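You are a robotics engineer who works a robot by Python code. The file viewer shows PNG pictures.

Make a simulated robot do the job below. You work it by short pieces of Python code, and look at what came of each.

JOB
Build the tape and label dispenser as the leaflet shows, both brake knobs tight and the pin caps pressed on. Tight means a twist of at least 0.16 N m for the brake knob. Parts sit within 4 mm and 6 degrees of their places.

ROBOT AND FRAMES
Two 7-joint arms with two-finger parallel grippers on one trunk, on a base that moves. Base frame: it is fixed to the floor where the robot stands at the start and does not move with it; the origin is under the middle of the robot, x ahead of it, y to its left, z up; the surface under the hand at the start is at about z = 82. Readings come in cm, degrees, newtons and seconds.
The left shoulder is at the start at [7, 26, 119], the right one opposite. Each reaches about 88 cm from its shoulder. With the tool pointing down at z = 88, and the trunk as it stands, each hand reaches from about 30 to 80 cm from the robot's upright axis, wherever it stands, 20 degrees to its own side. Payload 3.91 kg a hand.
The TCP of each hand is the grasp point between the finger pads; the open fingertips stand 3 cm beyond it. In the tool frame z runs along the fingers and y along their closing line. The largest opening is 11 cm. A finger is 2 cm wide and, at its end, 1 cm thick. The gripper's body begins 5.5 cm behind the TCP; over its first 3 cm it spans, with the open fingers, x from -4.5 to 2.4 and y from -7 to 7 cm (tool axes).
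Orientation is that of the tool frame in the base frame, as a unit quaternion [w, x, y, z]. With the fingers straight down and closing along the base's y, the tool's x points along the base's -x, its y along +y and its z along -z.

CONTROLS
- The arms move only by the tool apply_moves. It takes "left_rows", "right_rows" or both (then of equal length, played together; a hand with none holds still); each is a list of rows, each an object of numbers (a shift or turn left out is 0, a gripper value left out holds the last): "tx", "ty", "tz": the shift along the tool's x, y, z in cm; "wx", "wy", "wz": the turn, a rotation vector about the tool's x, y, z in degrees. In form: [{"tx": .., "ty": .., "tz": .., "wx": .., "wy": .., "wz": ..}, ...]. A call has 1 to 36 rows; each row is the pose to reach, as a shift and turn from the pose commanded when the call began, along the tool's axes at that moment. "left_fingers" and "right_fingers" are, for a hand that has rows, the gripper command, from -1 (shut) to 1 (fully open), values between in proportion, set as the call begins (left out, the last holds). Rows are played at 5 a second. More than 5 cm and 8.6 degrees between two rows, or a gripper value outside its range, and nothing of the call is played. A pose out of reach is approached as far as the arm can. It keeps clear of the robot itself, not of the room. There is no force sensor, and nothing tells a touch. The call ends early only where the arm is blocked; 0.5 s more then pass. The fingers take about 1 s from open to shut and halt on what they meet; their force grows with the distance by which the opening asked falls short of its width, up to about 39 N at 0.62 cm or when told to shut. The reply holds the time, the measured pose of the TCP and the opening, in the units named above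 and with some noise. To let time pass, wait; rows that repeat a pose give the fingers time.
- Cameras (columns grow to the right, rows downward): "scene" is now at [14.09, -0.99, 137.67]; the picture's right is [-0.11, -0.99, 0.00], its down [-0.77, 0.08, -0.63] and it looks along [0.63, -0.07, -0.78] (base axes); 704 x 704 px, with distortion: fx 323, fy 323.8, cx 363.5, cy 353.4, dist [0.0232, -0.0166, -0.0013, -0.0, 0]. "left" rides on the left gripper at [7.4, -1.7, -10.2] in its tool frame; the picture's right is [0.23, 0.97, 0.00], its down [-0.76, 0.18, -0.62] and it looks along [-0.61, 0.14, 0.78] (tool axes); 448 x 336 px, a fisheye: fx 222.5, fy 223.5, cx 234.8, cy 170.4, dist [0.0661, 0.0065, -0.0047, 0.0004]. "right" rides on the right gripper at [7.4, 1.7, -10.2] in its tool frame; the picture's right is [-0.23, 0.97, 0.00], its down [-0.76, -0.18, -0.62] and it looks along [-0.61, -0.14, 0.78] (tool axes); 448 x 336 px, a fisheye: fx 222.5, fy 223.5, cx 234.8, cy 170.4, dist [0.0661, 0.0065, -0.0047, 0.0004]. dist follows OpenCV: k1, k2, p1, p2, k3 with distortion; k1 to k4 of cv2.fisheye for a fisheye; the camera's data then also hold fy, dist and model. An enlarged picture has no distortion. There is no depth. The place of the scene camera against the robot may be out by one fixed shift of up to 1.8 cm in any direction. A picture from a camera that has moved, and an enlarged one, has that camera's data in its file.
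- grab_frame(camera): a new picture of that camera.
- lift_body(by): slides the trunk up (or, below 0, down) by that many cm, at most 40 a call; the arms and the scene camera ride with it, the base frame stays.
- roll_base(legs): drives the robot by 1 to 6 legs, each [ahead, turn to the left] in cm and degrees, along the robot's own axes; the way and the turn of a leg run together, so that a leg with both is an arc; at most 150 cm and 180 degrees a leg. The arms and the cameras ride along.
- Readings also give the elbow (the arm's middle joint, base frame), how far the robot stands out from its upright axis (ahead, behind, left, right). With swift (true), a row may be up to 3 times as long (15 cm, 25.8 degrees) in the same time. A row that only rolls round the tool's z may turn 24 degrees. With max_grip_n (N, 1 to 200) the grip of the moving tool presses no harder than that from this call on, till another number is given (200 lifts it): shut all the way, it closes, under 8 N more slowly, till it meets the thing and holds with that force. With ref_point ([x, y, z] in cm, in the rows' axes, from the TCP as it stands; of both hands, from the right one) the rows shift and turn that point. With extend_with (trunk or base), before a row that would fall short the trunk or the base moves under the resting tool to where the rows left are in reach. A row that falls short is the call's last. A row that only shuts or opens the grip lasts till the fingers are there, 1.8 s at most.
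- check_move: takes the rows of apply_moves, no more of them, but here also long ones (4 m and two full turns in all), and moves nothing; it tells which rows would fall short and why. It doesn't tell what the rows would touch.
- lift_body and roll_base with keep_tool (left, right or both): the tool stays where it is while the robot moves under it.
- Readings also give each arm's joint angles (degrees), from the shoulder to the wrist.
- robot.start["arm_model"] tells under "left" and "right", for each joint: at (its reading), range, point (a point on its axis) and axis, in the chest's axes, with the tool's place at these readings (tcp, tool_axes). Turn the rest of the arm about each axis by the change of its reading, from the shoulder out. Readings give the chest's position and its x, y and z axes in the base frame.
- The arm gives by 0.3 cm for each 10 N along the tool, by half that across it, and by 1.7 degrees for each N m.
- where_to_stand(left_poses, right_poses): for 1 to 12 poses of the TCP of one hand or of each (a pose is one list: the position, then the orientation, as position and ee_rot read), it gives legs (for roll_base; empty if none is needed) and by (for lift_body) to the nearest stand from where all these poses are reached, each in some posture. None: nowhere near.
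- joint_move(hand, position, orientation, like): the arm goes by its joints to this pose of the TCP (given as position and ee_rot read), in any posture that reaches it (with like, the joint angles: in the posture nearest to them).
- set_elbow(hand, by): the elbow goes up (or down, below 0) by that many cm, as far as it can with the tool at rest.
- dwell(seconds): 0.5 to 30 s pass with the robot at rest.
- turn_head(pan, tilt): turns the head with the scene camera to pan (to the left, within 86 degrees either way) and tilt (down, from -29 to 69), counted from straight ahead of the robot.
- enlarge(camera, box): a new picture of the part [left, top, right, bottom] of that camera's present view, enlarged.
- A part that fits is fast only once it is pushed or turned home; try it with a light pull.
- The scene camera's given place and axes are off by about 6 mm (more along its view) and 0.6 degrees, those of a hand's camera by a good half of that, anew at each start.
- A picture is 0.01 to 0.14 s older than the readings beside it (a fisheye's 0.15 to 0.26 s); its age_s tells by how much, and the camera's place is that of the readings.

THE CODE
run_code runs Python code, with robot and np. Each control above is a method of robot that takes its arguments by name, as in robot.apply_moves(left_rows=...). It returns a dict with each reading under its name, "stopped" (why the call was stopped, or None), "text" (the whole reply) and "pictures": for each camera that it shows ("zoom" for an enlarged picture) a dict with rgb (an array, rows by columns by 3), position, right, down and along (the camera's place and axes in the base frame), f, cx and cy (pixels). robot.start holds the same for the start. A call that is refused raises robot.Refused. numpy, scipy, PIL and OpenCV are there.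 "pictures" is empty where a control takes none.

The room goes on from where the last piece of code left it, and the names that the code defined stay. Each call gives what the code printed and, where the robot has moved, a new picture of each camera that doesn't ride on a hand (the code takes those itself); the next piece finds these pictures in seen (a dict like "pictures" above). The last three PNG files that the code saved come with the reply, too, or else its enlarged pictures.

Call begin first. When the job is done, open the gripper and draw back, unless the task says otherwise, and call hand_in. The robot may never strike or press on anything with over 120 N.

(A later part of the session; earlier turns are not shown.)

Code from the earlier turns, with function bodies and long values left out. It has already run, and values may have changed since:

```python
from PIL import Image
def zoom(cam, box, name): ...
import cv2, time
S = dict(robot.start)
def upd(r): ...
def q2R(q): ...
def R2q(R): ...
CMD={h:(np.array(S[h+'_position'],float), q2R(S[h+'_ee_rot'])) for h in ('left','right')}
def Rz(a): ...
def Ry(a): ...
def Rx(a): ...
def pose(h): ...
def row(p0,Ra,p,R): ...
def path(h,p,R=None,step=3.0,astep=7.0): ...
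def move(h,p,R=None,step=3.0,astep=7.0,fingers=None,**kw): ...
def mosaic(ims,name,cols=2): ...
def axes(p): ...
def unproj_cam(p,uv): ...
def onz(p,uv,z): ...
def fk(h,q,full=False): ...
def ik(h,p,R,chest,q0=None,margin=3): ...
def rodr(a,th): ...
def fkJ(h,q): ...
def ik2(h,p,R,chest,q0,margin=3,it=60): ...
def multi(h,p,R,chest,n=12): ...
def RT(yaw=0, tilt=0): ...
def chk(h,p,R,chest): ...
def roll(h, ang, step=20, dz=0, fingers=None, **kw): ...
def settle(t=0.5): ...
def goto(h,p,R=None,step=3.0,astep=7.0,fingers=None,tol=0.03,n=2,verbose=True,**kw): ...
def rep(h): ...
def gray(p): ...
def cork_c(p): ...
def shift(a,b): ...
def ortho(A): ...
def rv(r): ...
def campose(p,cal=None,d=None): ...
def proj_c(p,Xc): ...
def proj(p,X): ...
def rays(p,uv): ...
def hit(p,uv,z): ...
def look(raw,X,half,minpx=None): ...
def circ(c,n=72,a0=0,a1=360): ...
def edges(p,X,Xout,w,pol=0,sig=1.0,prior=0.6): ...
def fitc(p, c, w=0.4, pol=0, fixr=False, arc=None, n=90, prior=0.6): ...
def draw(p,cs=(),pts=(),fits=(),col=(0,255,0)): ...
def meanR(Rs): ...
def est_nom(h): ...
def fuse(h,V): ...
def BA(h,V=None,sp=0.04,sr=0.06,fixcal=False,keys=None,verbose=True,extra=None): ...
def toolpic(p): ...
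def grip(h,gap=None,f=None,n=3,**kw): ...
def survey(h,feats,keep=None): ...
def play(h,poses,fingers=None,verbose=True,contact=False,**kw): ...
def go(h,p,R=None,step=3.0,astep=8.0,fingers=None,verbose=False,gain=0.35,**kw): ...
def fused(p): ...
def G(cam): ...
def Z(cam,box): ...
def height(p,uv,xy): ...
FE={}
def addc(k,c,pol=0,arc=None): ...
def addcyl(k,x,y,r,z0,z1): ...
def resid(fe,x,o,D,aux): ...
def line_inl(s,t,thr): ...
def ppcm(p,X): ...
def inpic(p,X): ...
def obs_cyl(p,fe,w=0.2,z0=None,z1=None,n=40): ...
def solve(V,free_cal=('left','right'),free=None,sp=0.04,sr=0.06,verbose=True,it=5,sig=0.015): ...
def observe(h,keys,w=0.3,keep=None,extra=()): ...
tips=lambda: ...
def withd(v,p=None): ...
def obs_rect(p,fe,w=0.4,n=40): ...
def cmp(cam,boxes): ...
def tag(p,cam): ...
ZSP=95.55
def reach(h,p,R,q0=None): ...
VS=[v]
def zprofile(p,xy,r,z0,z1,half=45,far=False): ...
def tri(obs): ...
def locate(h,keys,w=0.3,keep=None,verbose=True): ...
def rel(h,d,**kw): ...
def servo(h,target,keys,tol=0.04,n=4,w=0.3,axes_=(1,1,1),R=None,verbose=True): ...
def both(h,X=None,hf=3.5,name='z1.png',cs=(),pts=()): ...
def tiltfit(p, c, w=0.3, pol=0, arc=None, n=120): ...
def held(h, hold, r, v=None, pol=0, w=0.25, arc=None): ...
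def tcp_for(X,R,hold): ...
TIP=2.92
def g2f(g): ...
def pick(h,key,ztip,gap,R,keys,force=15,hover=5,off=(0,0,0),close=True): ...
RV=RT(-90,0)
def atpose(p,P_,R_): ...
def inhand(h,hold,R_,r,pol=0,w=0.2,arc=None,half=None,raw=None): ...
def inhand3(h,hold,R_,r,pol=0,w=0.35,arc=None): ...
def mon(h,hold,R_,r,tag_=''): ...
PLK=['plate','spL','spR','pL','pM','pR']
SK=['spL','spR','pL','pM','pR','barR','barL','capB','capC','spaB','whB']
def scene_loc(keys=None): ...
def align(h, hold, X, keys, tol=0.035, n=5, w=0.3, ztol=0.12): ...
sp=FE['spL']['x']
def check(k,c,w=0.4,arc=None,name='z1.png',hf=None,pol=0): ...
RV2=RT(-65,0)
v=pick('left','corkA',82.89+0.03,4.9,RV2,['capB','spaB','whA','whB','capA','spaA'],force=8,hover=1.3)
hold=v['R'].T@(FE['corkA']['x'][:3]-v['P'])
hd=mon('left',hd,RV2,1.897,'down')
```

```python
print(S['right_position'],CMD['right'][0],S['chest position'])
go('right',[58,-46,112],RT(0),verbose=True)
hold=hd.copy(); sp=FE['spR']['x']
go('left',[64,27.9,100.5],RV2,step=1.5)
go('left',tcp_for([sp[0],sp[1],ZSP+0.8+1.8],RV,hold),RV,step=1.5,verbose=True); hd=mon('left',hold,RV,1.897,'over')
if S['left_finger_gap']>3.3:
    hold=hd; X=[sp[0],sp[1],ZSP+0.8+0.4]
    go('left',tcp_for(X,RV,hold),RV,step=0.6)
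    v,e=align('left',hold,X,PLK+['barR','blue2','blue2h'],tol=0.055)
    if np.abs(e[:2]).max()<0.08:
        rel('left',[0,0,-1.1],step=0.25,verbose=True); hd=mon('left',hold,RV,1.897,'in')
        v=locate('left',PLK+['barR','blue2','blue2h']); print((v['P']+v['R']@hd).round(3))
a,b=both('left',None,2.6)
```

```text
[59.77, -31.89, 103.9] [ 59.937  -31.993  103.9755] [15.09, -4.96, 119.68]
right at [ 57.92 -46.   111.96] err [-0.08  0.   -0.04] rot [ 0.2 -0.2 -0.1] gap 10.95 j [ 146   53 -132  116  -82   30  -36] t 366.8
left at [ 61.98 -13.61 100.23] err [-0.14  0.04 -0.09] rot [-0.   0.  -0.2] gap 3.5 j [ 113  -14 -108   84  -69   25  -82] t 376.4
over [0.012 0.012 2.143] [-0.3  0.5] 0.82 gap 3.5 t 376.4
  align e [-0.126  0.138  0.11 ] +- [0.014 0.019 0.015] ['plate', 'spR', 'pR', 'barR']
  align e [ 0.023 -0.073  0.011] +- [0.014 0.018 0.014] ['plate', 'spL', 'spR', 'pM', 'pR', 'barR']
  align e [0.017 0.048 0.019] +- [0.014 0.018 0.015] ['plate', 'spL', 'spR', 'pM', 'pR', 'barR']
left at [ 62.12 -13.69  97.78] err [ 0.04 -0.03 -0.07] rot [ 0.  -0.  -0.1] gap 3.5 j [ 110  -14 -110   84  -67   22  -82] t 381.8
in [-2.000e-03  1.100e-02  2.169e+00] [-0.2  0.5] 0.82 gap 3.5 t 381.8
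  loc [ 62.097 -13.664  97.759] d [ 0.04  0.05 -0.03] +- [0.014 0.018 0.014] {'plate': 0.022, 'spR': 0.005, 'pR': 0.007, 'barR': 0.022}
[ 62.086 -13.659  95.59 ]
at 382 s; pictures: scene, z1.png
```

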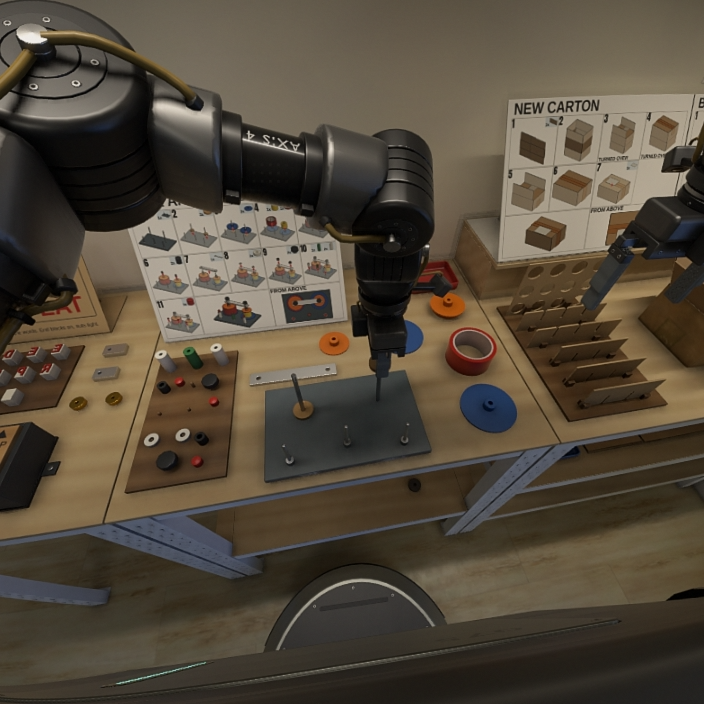

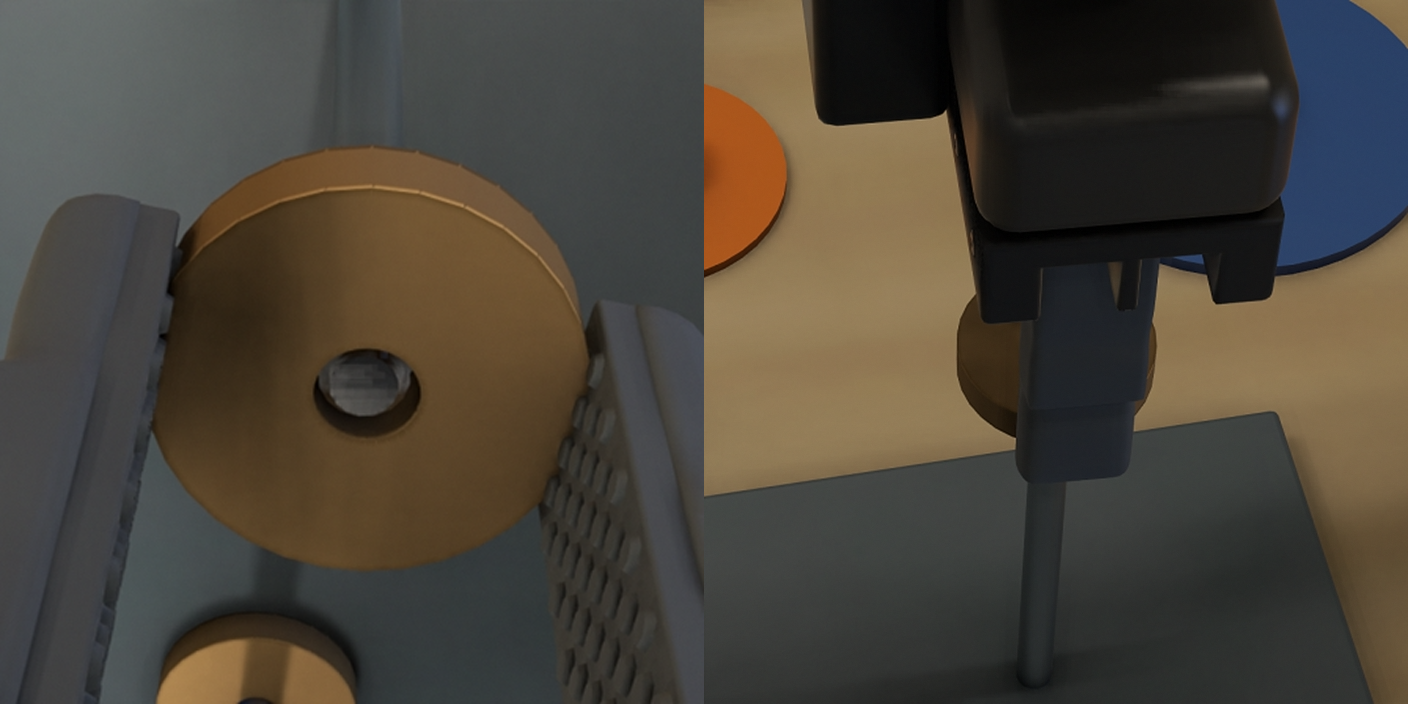

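```python
rel('left',[0,0,90.5-97.76],step=0.6,verbose=True)
hd=mon('left',hold,RV,1.897,'low')
print(grip('left',4.9))
rel('left',[0,0,11],step=2)
go('left',[60,26,103],RV)
check('corkR',np.array([sp[0],sp[1],84.3,1.897]))
sz=Z('scene',[310,260,520,400]); Image.fromarray(sz['rgb']).save('z2.png')
```

```text
left at [ 62.11 -13.59  90.67] err [0.03 0.07 0.08] rot [ 0.  -0.  -0.1] gap 3.5 j [ 103  -16 -115   82  -64   16  -82] t 385.2
low [1.000e-03 1.100e-02 2.164e+00] [-0.3  0.5] 0.72 gap 3.5 t 385.2
4.86
corkR free [ 62.13 -13.69  84.24   1.9 ] tilt [ 0.  -0.1] 0.94 | at z [ 62.1  -13.68  84.3    1.9 ] off [-0.01 -0.01]
at 394 s; pictures: scene, z1.png, z2.png
```

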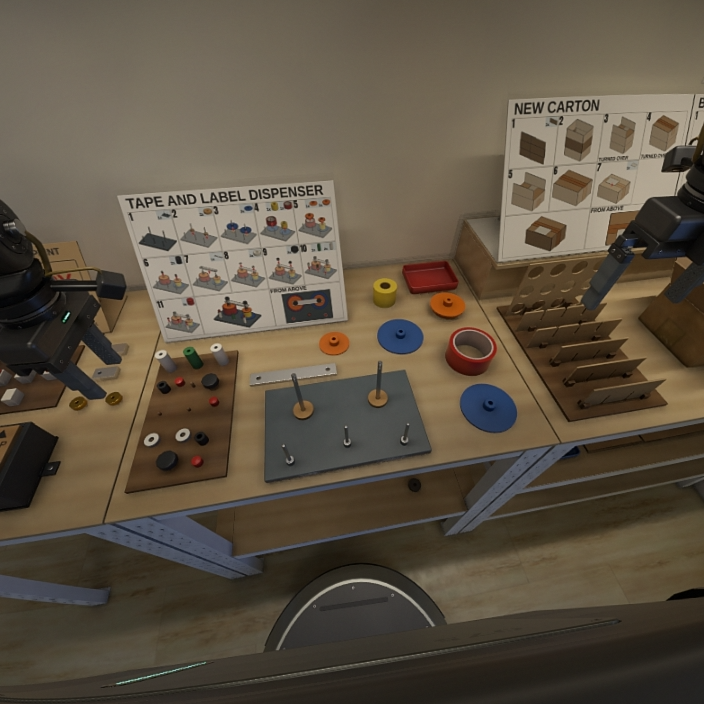

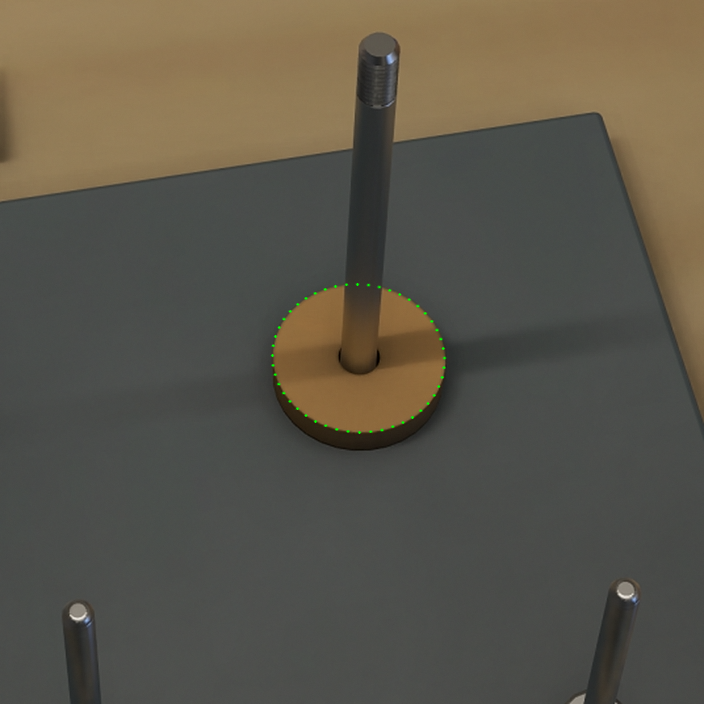

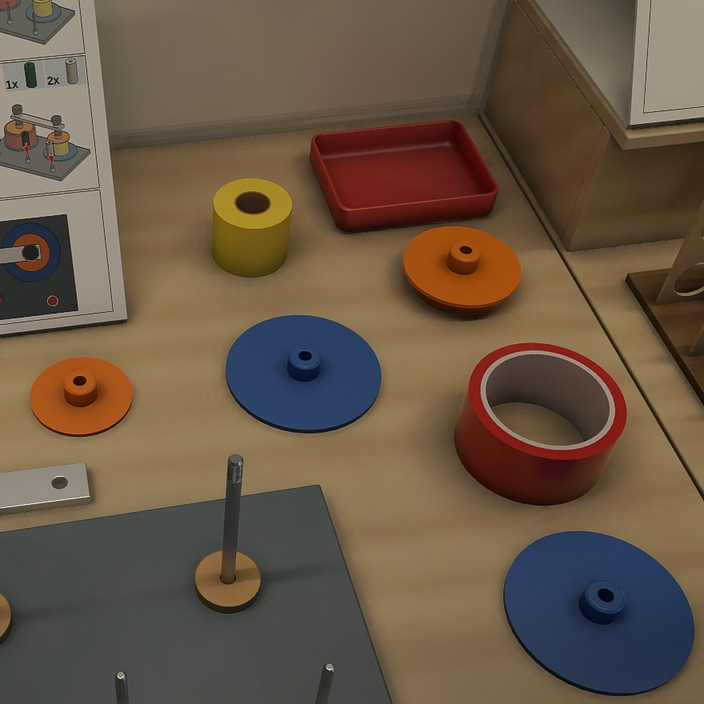

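```python
addc('corkR',[62.10,-13.68,84.3,1.897],0)
vs=scene_loc(SK+['blue2','blue2h']); VS.append(vs); q=withd(vs,sz)
init=dict(blue1=((304,372),82.49,5.4,0,'far'),blue1h=((305,356),83.89,.455,1,None),orS=((81,395),82.45,3.25,0,'far'),orSh=((79,381),84.0,.455,1,None),
 tape=((548,400),86.9,4.8,0,'far'),tapew=((548,400),86.9,4.1,-1,None),yel=((253,203),86.9,2.7,0,'far'),yelh=((253,203),86.9,1.25,1,None),orL=((462,266),84.4,4.3,0,'far'),orLh=((465,250),86.0,.455,1,None))
ims=[]
for k,(uv,z_,r_,pol,arc) in init.items():
    X=hit(q,uv,z_)[0]; p=withd(vs,look(withd(vs),X,r_+.8)); f=fitc(p,[*X,r_],min(.5,r_*.4),pol,arc=arc); addc(k,f['c'],pol,arc); print(k,f['c'].round(2),round(f['frac'],2)); ims.append(draw(p,fits=[f])[::2,::2])
mosaic(ims,'z1.png',5)
print(hit(q,(343,229),82.1),hit(q,(492,216),82.1),hit(q,(200,145),82.1),hit(q,(127,322),82.1),hit(q,(570,250),82.1))
```

```text
blue1 [ 79.24 -21.52  82.49   5.4 ] 1.0
blue1h [ 79.25 -21.52  83.89   0.45] 1.0
orS [78.72 -6.05 82.45  3.49] 1.0
orSh [78.59 -6.05 84.    0.45] 1.0
tape [ 71.2  -35.08  86.9    4.84] 1.0
tapew [ 71.22 -35.09  86.9    4.12] 1.0
yel [ 92.12 -19.76  86.9    2.9 ] 1.0
yelh [ 92.13 -19.76  86.9    1.23] 1.0
orL [ 86.53 -34.51  84.4    4.26] 1.0
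orLh [ 86.29 -34.4   86.     0.44] 1.0
[[ 93.9695854  -27.54779444  82.1       ]] [[ 94.18788861 -39.68281205  82.1       ]] [[106.02238556 -17.73742297  82.1       ]] [[85.6168973  -9.78337691 82.1       ]] [[ 89.57022482 -44.48368922  82.1       ]]
at 394 s; pictures: z1.png
```

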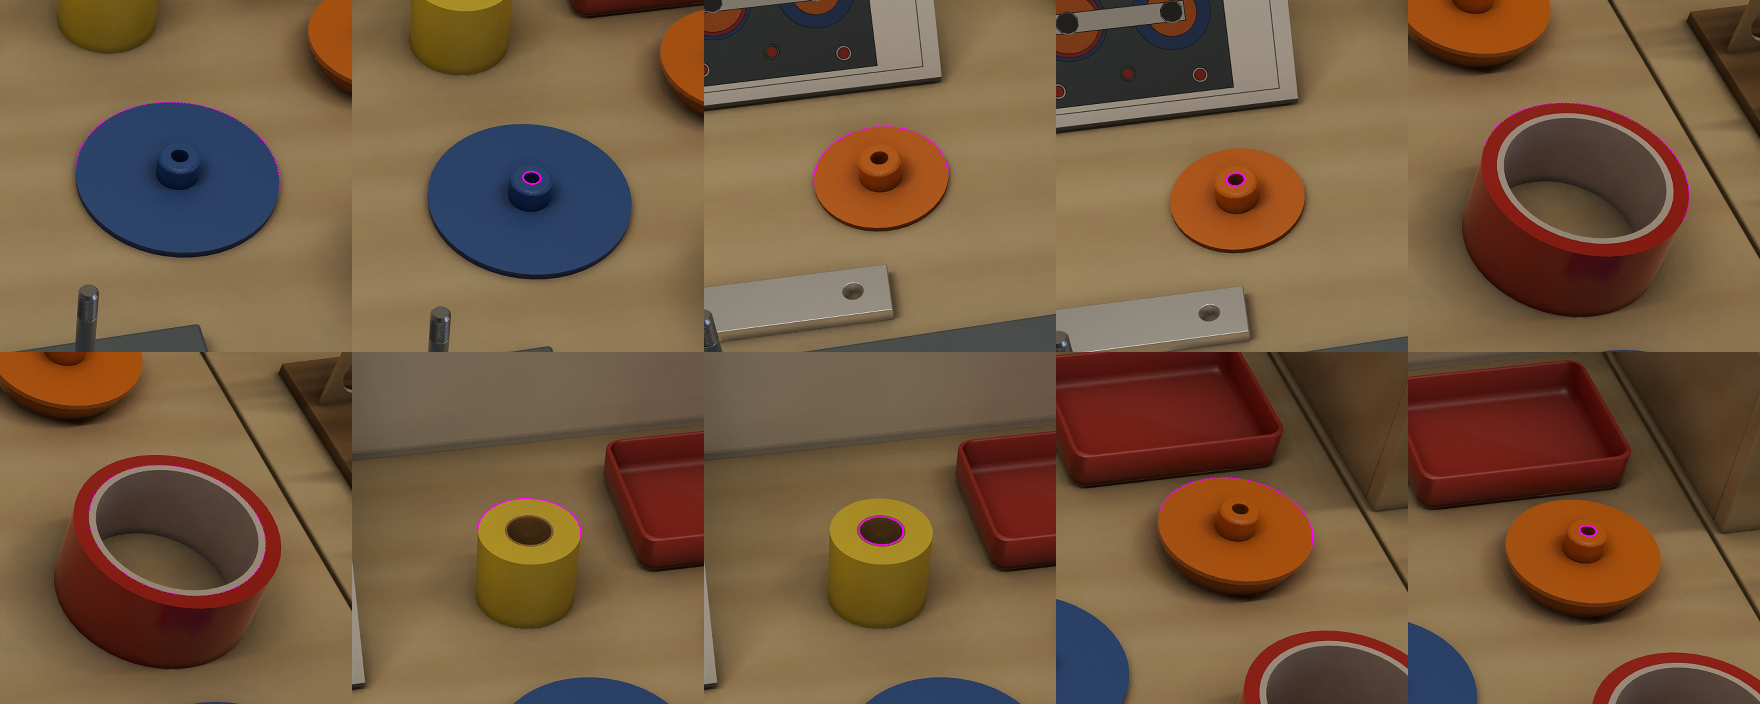

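```python
RK=['blue1','blue1h','orS','orSh','tape','tapew','yel','yelh','orL','orLh','blue2','blue2h','spR','spL','pR','corkR','corkL','barR','plate']
NR=[]
go('right',[66,-32,106],RT(0))
for p,yaw,t in (([72,-32,100],0,0),([76,-27,100],0,20),([84,-27,100],0,30),([82,-24,99],50,25),([76,-14,102],50,10),([76,-22,100],-40,10),([70,-30,100],70,0)):
    r=go('right',p,RT(yaw,t))
    if r['stopped']: break
    v=observe('right',RK,0.35); NR.append(v); print(p,yaw,t,list(v['ob']))
vs=observe('scene',RK,0.3); NR.append(vs); print(list(vs['ob']))
solve(NR+VS[-1:],free_cal=(),free=list(init)+['corkR','corkL'])
Image.fromarray(G('right')['rgb']).save('z1.png')
```

```text
[72, -32, 100] 0 0 ['blue1', 'blue1h', 'orS', 'orSh', 'tape', 'tapew', 'blue2', 'blue2h', 'spL', 'corkL', 'barR', 'plate']
[76, -27, 100] 0 20 ['blue1', 'blue1h', 'orS', 'orSh', 'tape', 'yelh', 'orL']
[84, -27, 100] 0 30 ['blue1', 'blue1h', 'yel', 'yelh', 'orL']
[82, -24, 99] 50 25 ['blue1', 'blue1h', 'orS', 'orSh', 'yel', 'yelh', 'spL', 'corkL', 'barR', 'plate']
[76, -14, 102] 50 10 ['blue1', 'blue1h', 'orS', 'orSh', 'yel', 'yelh', 'orL', 'orLh', 'spR', 'spL', 'corkR', 'corkL', 'barR', 'plate']
[76, -22, 100] -40 10 ['blue1', 'blue1h', 'orS', 'orSh', 'tape', 'tapew', 'yel', 'yelh', 'blue2', 'blue2h', 'barR']
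[70, -30, 100] 70 0 ['tape', 'tapew', 'orL', 'orLh', 'blue2', 'blue2h', 'spR', 'pR', 'corkR', 'plate']
['blue1', 'blue1h', 'orS', 'orSh', 'tape', 'tapew', 'yel', 'yelh', 'orL', 'orLh', 'blue2', 'blue2h', 'spR', 'spL', 'pR', 'corkR', 'corkL', 'barR', 'plate']
blue1 [ 79.245 -21.516  82.481   5.394] +- [0.004 0.005 0.015 0.005] n 7 rms 0.008 0.012
blue1h [ 79.243 -21.507  83.905   0.466] +- [0.004 0.005 0.011 0.002] n 7 rms 0.01 0.038
orS [78.778 -6.038 82.357  3.493] +- [0.004 0.008 0.011 0.004] n 6 rms 0.009 0.032
orSh [78.779 -6.041 83.773  0.452] +- [0.004 0.007 0.01  0.002] n 6 rms 0.007 0.017
tape [ 71.209 -35.096  86.886   4.837] +- [0.006 0.006 0.016 0.007] n 5 rms 0.008 0.012
tapew [ 71.202 -35.092  86.916   4.118] +- [0.005 0.006 0.012 0.003] n 4 rms 0.008 0.011
yel [ 92.157 -19.76   86.866   2.894] +- [0.009 0.007 0.017 0.005] n 5 rms 0.004 0.006
yelh [ 92.156 -19.758  86.872   1.239] +- [0.008 0.006 0.014 0.002] n 6 rms 0.004 0.011
orL [ 86.948 -34.707  83.995   4.29 ] +- [0.009 0.009 0.018 0.006] n 5 rms 0.007 0.018
orLh [ 86.945 -34.712  85.4     0.45 ] +- [0.01  0.012 0.018 0.003] n 3 rms 0.006 0.01
corkR [ 62.093 -13.692  84.285   1.9  ] +- [0.007 0.005 0.011 0.003] n 3 rms 0.01 0.011
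corkL [61.143  0.694 84.259  1.904] +- [0.007 0.007 0.008 0.003] n 4 rms 0.015 0.023
view dev [0.03  0.029 0.029] [0.056 0.03  0.069]
at 413 s; pictures: scene, z1.png
```

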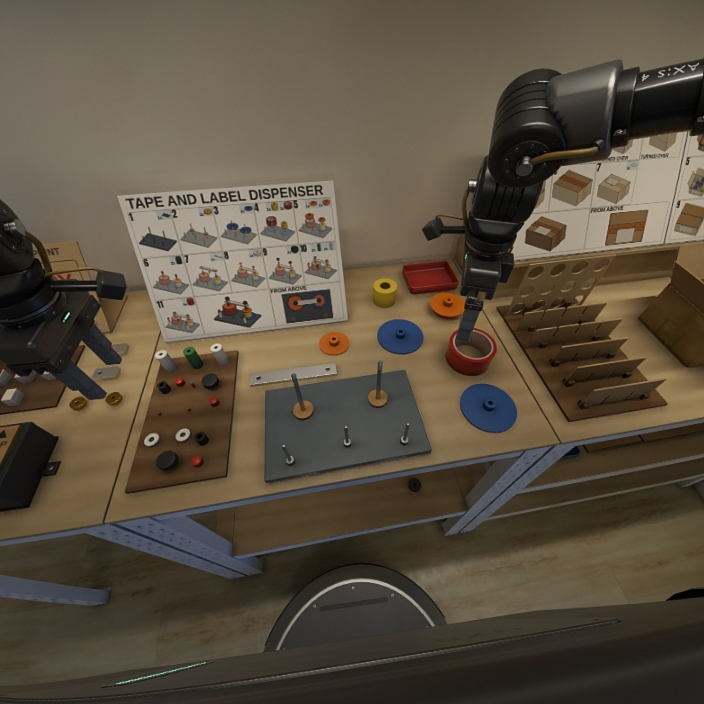

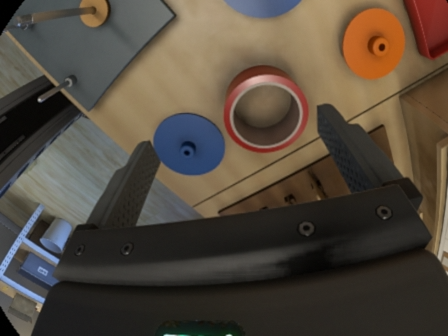

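```python
def tgt_tilt(xy,zc,yaw,tilt,s=0.35):
    # TCP for the pad's lowest corner at height zc, the part's axis s ahead of it
    R_=RT(yaw,tilt); fw=np.array([np.cos(np.radians(yaw)),np.sin(np.radians(yaw)),0])
    return np.array([xy[0],xy[1],zc])-fw*s-R_@np.array([-1,0,TIP])
def approach(h,tgt,R,keys,gap,h1,hover=5):
    go(h,tgt+[0,0,hover],R,fingers=g2f(gap))
    if abs(S[h+'_finger_gap']-gap)>0.15: grip(h,gap)
    go(h,tgt+[0,0,h1],R,step=1.5)
    v=servo(h,tgt+[0,0,h1],keys,tol=0.1)
    rel(h,tgt-v['P'],step=0.6)
    return servo(h,tgt,keys,tol=0.06,n=2)
RR=RT(90,30); x=FE['blue2h']['x']
tgt=tgt_tilt(x,82.48+0.08,90,30); print(tgt)
go('right',[60,-35,98],RT(90,15))
v=approach('right',tgt,RR,['blue2','blue2h','pR','corkR','tapew'],3.6,1.8,hover=6)
print(grip('right',f=-1,max_grip_n=10))
a,b=both('right',None,3)
```

```text
[ 58.72759326 -36.12266603  85.58879418]
  servo e [-0.066  0.016  0.036] +- [0.015 0.017 0.007] ['blue2', 'tapew']
  servo e [ 0.009 -0.016 -0.007] +- [0.022 0.018 0.027] ['blue2']
2.23
at 422 s; pictures: scene, z1.png
```

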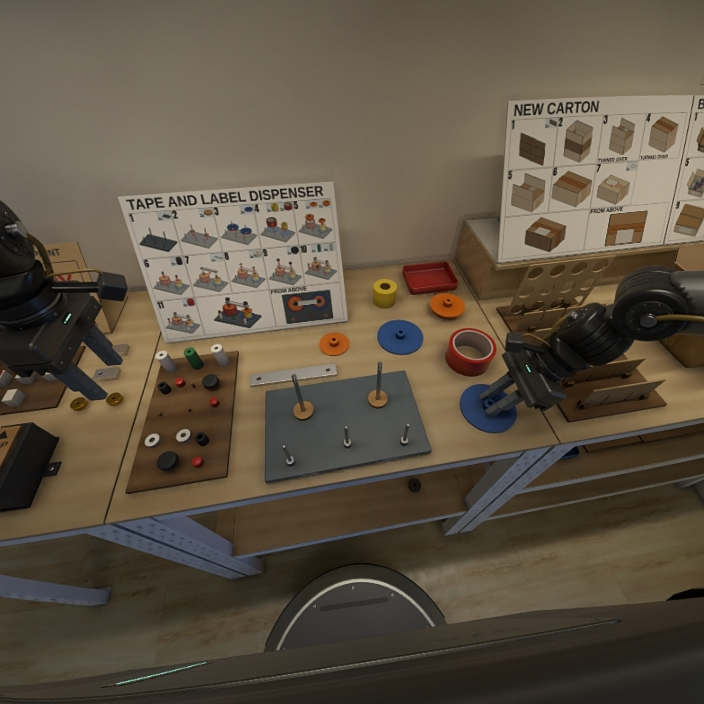

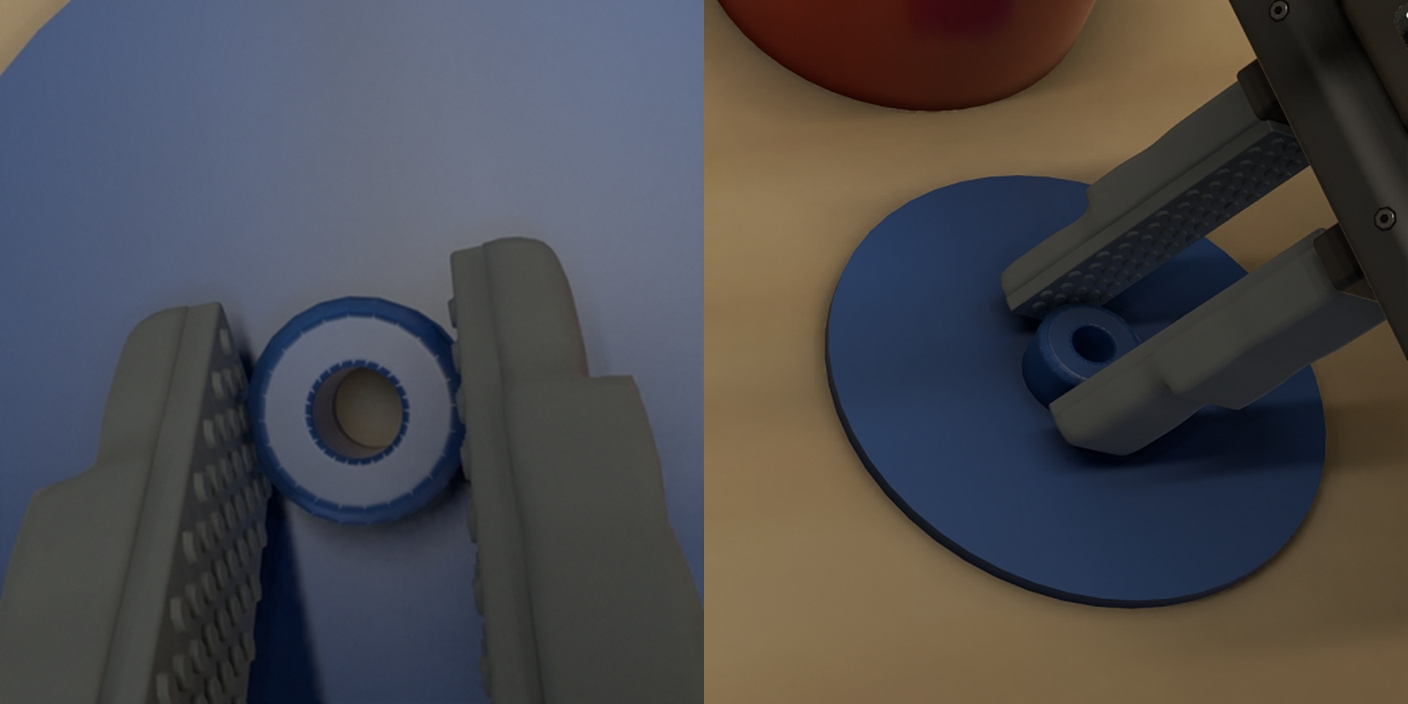

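```python
print(fitc(a,[*x[:2],83.7,1.15],.15)['c'])
for yaw in (78,67):
    grip('right',3.2)
    t2=tgt_tilt(x,82.48+0.1,yaw,30); go('right',t2+(CMD['right'][0]-tgt),RT(yaw,30),gain=0); tgt=t2
    v=servo('right',tgt,['blue2','tapew'],tol=0.06,n=2)
    print(yaw,grip('right',f=-1,max_grip_n=10))
a,b=both('right',None,3)
```

```text
[ 58.78855096 -35.12987251  83.7          1.14324107]
  servo e [-0.001  0.007 -0.037] +- [0.014 0.016 0.006] ['blue2', 'tapew']
78 2.1
  servo e [-0.011  0.034 -0.041] +- [0.014 0.016 0.007] ['blue2', 'tapew']
67 2.17
at 432 s; pictures: scene, z1.png
```

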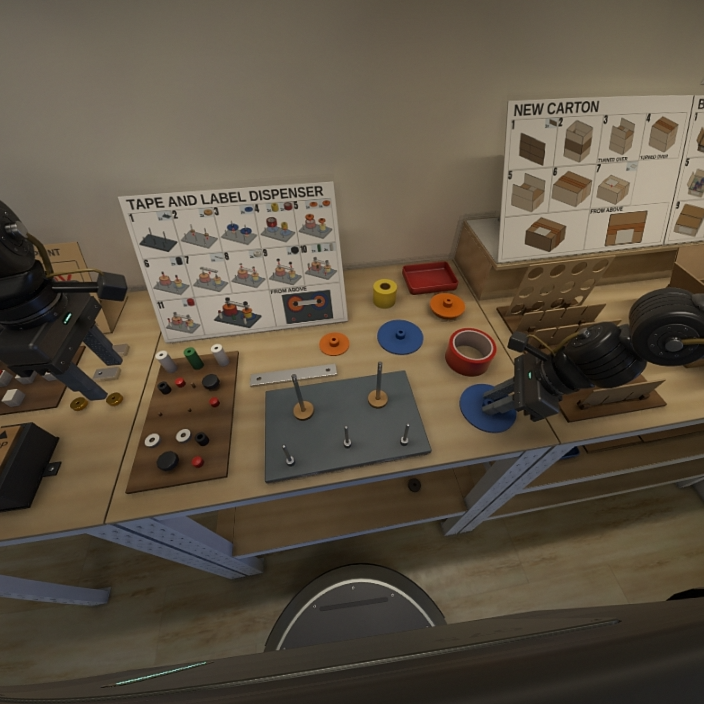

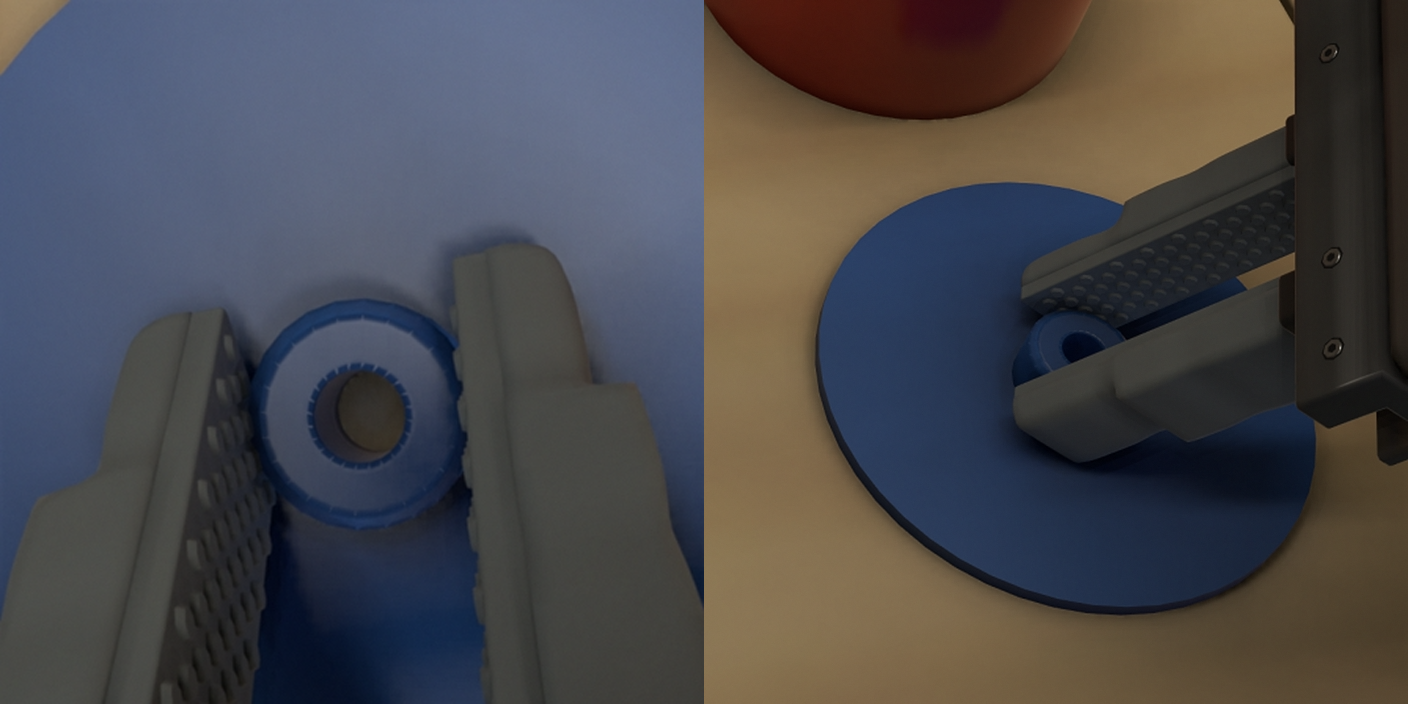

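```python
grip('right',3.2); yaw=75
t2=tgt_tilt(x,82.48+0.08,yaw,30); go('right',t2+(CMD['right'][0]-tgt),RT(yaw,30),gain=0); tgt=t2
v=servo('right',tgt,['blue2','tapew'],tol=0.06,n=2); Rg=RT(yaw,30)
print(yaw,grip('right',f=-1,max_grip_n=10))
hold=v['R'].T@(x[:3]-v['P']); print(hold.round(3))
def hub(h,hold,R_,tag_='',rr=(1.14,.2)):
    # top of the hub seen from above: outer rim (2 mm under the top) gives the axis
    hd,f,p=inhand(h,hold+R_.T@[0,0,-rr[1]],R_,rr[0],0,0.15,half=1.6); hd=hd+R_.T@[0,0,rr[1]]
    print(tag_,hd.round(3),'r',f['c'][3].round(3),round(f['frac'],2),'gap',S[h+'_finger_gap'],'t',S['clock']); return hd,f,p
def disc(h,hold,r,dz,arc='far'):
    P_,R_=pose(h); X=P_+R_@hold+[0,0,dz]; b=look(G('scene'),X,r+.6); f=tiltfit(b,[*X,r],0.3,0,arc); print('scene disc',f['c'].round(2),'pred',X.round(2),'tilt',f['tilt'].round(1),round(f['frac'],2)); return f,b
hd,f,p=hub('right',hold,Rg,'closed')
rel('right',[0,0,1.0],step=0.4); hd,f,p=hub('right',hd,Rg,'lift')
settle(3); rel('right',[0,0,1]); rel('right',[0,0,-1]); hd,f,p=hub('right',hd,Rg,'down')
f2,b=disc('right',hd,5.396,-1.41,None)
mosaic([cv2.resize(draw(p,fits=[f]),(704,704)),draw(b,fits=[f2])],'z1.png')
```

```text
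servo e [-0.027 -0.018 -0.022] +- [0.014 0.015 0.006] ['blue2', 'tapew']
75 2.1
[-0.057 -0.02   1.948]
closed [-0.066 -0.021  1.943] r 1.158 0.76 gap 2.1 t 437.8
lift [-0.066 -0.021  1.943] r 1.157 0.76 gap 2.1 t 439.3
down [-0.066 -0.021  1.943] r 1.157 0.76 gap 2.1 t 444.5
scene disc [ 58.71 -35.21  83.54   5.4 ] pred [ 58.68 -35.16  83.52] tilt [-0.   0.1] 0.84
at 445 s; pictures: scene, z1.png
```

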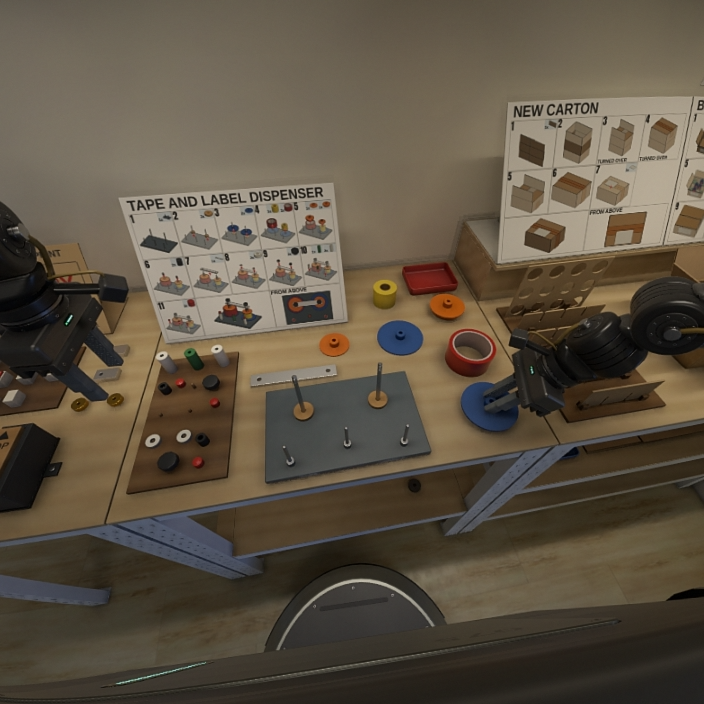

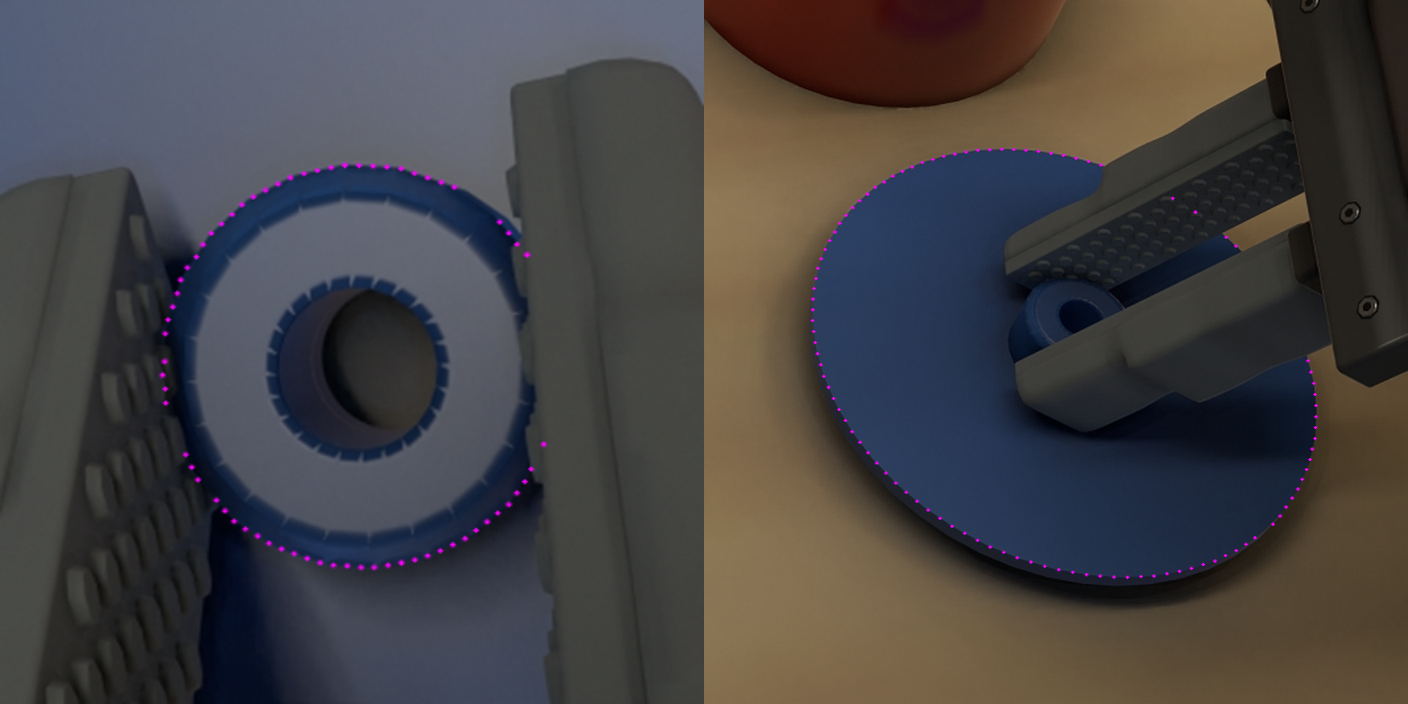

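```python
hold=hd.copy(); sp=FE['spL']['x']
go('right',tcp_for([58.7,-35.2,100],Rg,hold),Rg,step=1.5)
go('right',tcp_for([sp[0],sp[1],99.5],RR,hold),RR,step=1.5,verbose=True); hd,f,p=hub('right',hold,RR,'over')
if S['right_finger_gap']>2.0 and np.abs(hd-hold).max()<0.1:
    X=[sp[0],sp[1],ZSP+1.8+0.4]
    go('right',tcp_for(X,RR,hold),RR,step=0.6)
    v,e=align('right',hold,X,PLK+['barR','barL','capB','capC','spaB','whB','whA','rolC','rolCh','rolBh'],tol=0.055)
    a=withd(v,look(withd(v),X,1.3)); f2,b=disc('right',hold,5.396,-1.41,None)
    Xh=v['P']+v['R']@hold
    mosaic([cv2.resize(draw(a,cs=[[*sp[:2],ZSP,.28]]),(704,704)),draw(b,fits=[f2])],'z1.png')
```

```text
right at [ 60.99  -0.11 101.18] err [-0.15  0.11 -0.04] rot [-0.1 -0.3  0.1] gap 2.1 j [ 106   12 -104  110  -45    6  -79] t 453.8
over [-0.066 -0.021  1.943] r 1.157 0.7 gap 2.1 t 453.8
  align e [-0.05   0.007  0.028] +- [0.022 0.014 0.008] ['plate', 'pL', 'barR', 'barL', 'capC', 'spaB']
scene disc [61.16  0.71 96.46  5.4 ] pred [61.25  0.79 96.19] tilt [-0.3  0.1] 0.72
at 455 s; pictures: scene, z1.png
```

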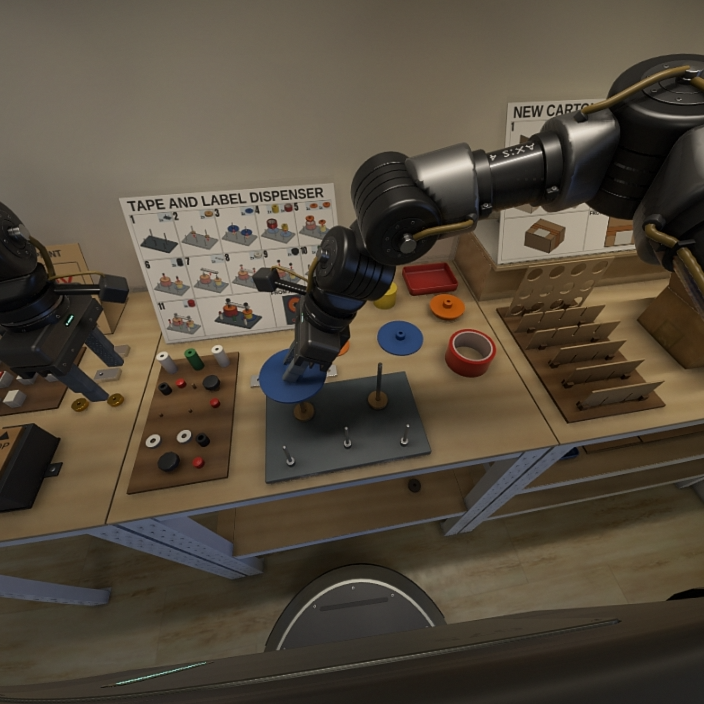

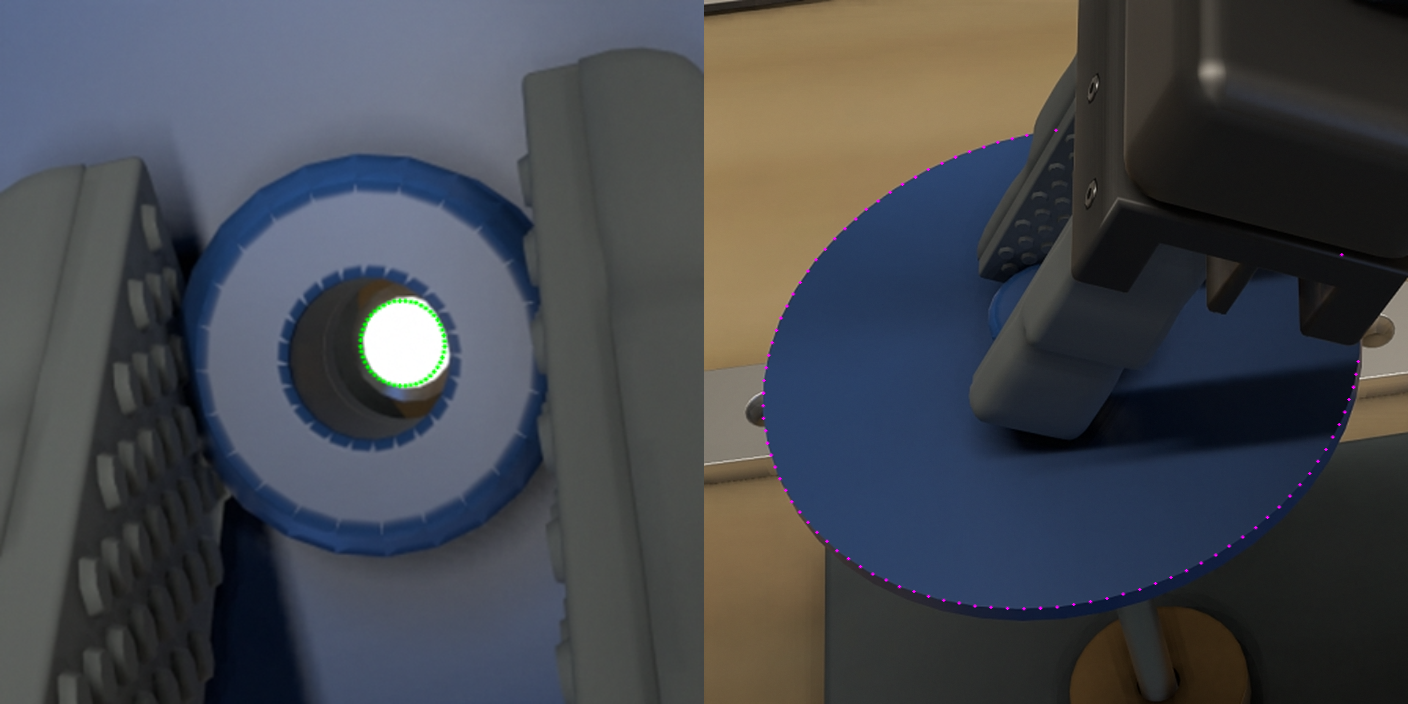

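```python
KK=PLK+['barR','barL','capB','capC','spaB','whB','whA','rolC','rolCh','rolBh']
rel('right',[-0.03,0,-2.4],step=0.3,verbose=True); hd,f,p=hub('right',hold,RR,'in')
v=locate('right',KK); Xh=v['P']+v['R']@hd; print(Xh.round(3))
if np.abs(hd-hold).max()<0.1:
    rel('right',[sp[0]-Xh[0],sp[1]-Xh[1],-6.5],step=0.6,verbose=True); hd,f,p=hub('right',hold,RR,'mid')
    v=locate('right',KK); Xh=v['P']+v['R']@hd; print(Xh.round(3))
a=G('right'); b=look(G('scene'),[60,-4,92],11); mosaic([cv2.resize(a['rgb'],(896,672)),b['rgb']],'z1.png')
```

```text
right at [61.19 -0.19 97.03] err [ 0.03 -0.01  0.02] rot [-0.1  0.2  0. ] gap 2.1 j [ 101   12 -107  108  -43    3  -82] t 457.9
in [-0.066 -0.019  1.943] r 1.157 0.71 gap 2.1 t 457.9
  loc [61.11  -0.255 97.045] d [-0.06  0.05 -0.01] +- [0.021 0.013 0.008] {'plate': 0.019, 'pL': 0.004, 'barR': 0.008, 'barL': 0.01, 'capC': 0.008}
[61.082  0.659 95.329]
right at [ 6.117e+01 -9.000e-02  9.059e+01] err [-0.02  0.05  0.08] rot [-0.1  0.2 -0. ] gap 2.1 j [  94   11 -110  105  -40   -2  -88] t 461.0
mid [-0.065 -0.017  1.944] r 1.157 0.66 gap 2.1 t 461.0
  loc [61.156 -0.162 90.576] d [ 0.04  0.03 -0.02] +- [0.017 0.013 0.007] {'plate': 0.02, 'pL': 0.004, 'barR': 0.007, 'barL': 0.011}
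[61.134  0.751 88.858]
at 461 s; pictures: scene, z1.png
```

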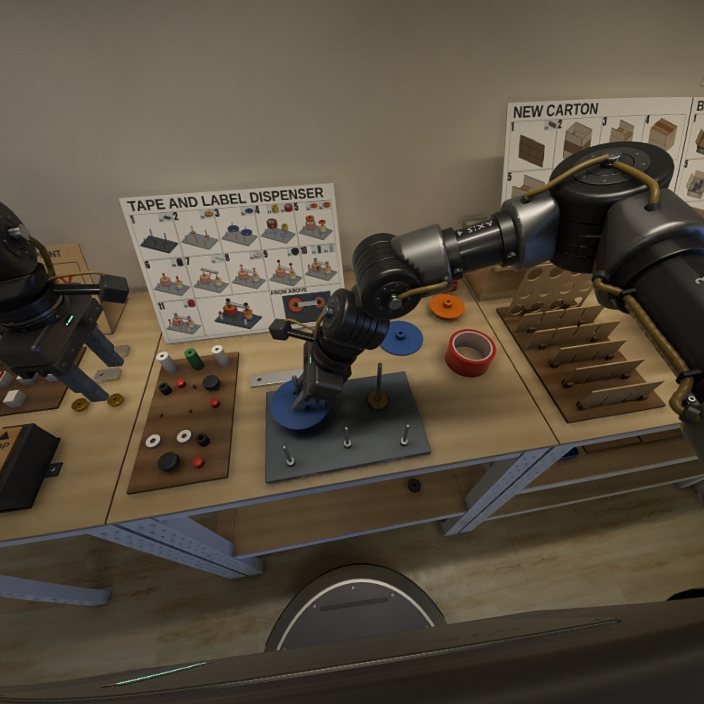

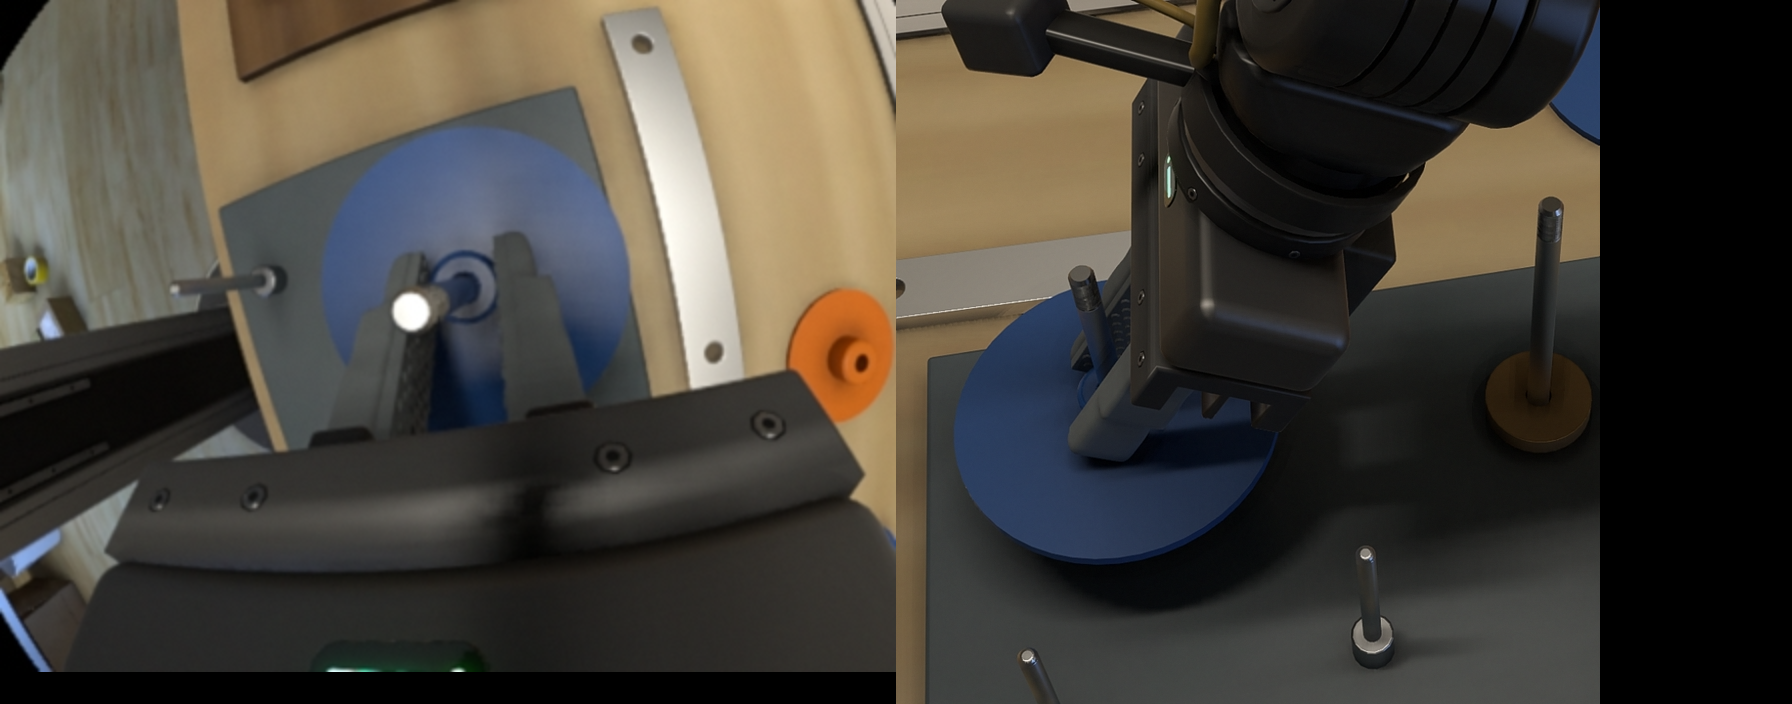

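```python
rel('right',[0,-0.03,86.14-Xh[2]],step=0.4,verbose=True); hd,f,p=hub('right',hold,RR,'low')
print(grip('right',3.6))
rel('right',[0,0,13],step=1.5)
go('right',[79,-24,99],RT(60,30))
check('blueL',np.array([sp[0],sp[1],84.68,5.396]),arc='far')
```

```text
right at [ 6.116e+01 -7.000e-02  8.784e+01] err [-0.03  0.1   0.04] rot [-0.1  0.2 -0. ] gap 2.1 j [  92   10 -113  104  -38   -3  -89] t 463.4
low [-0.065 -0.022  1.944] r 1.157 0.6 gap 2.1 t 463.4
3.58
blueL free [61.17  0.74 84.68  5.4 ] tilt [-0.  0.] 0.92 | at z [61.17  0.74 84.68  5.4 ] off [0.06 0.04]
at 471 s; pictures: scene, z1.png
```

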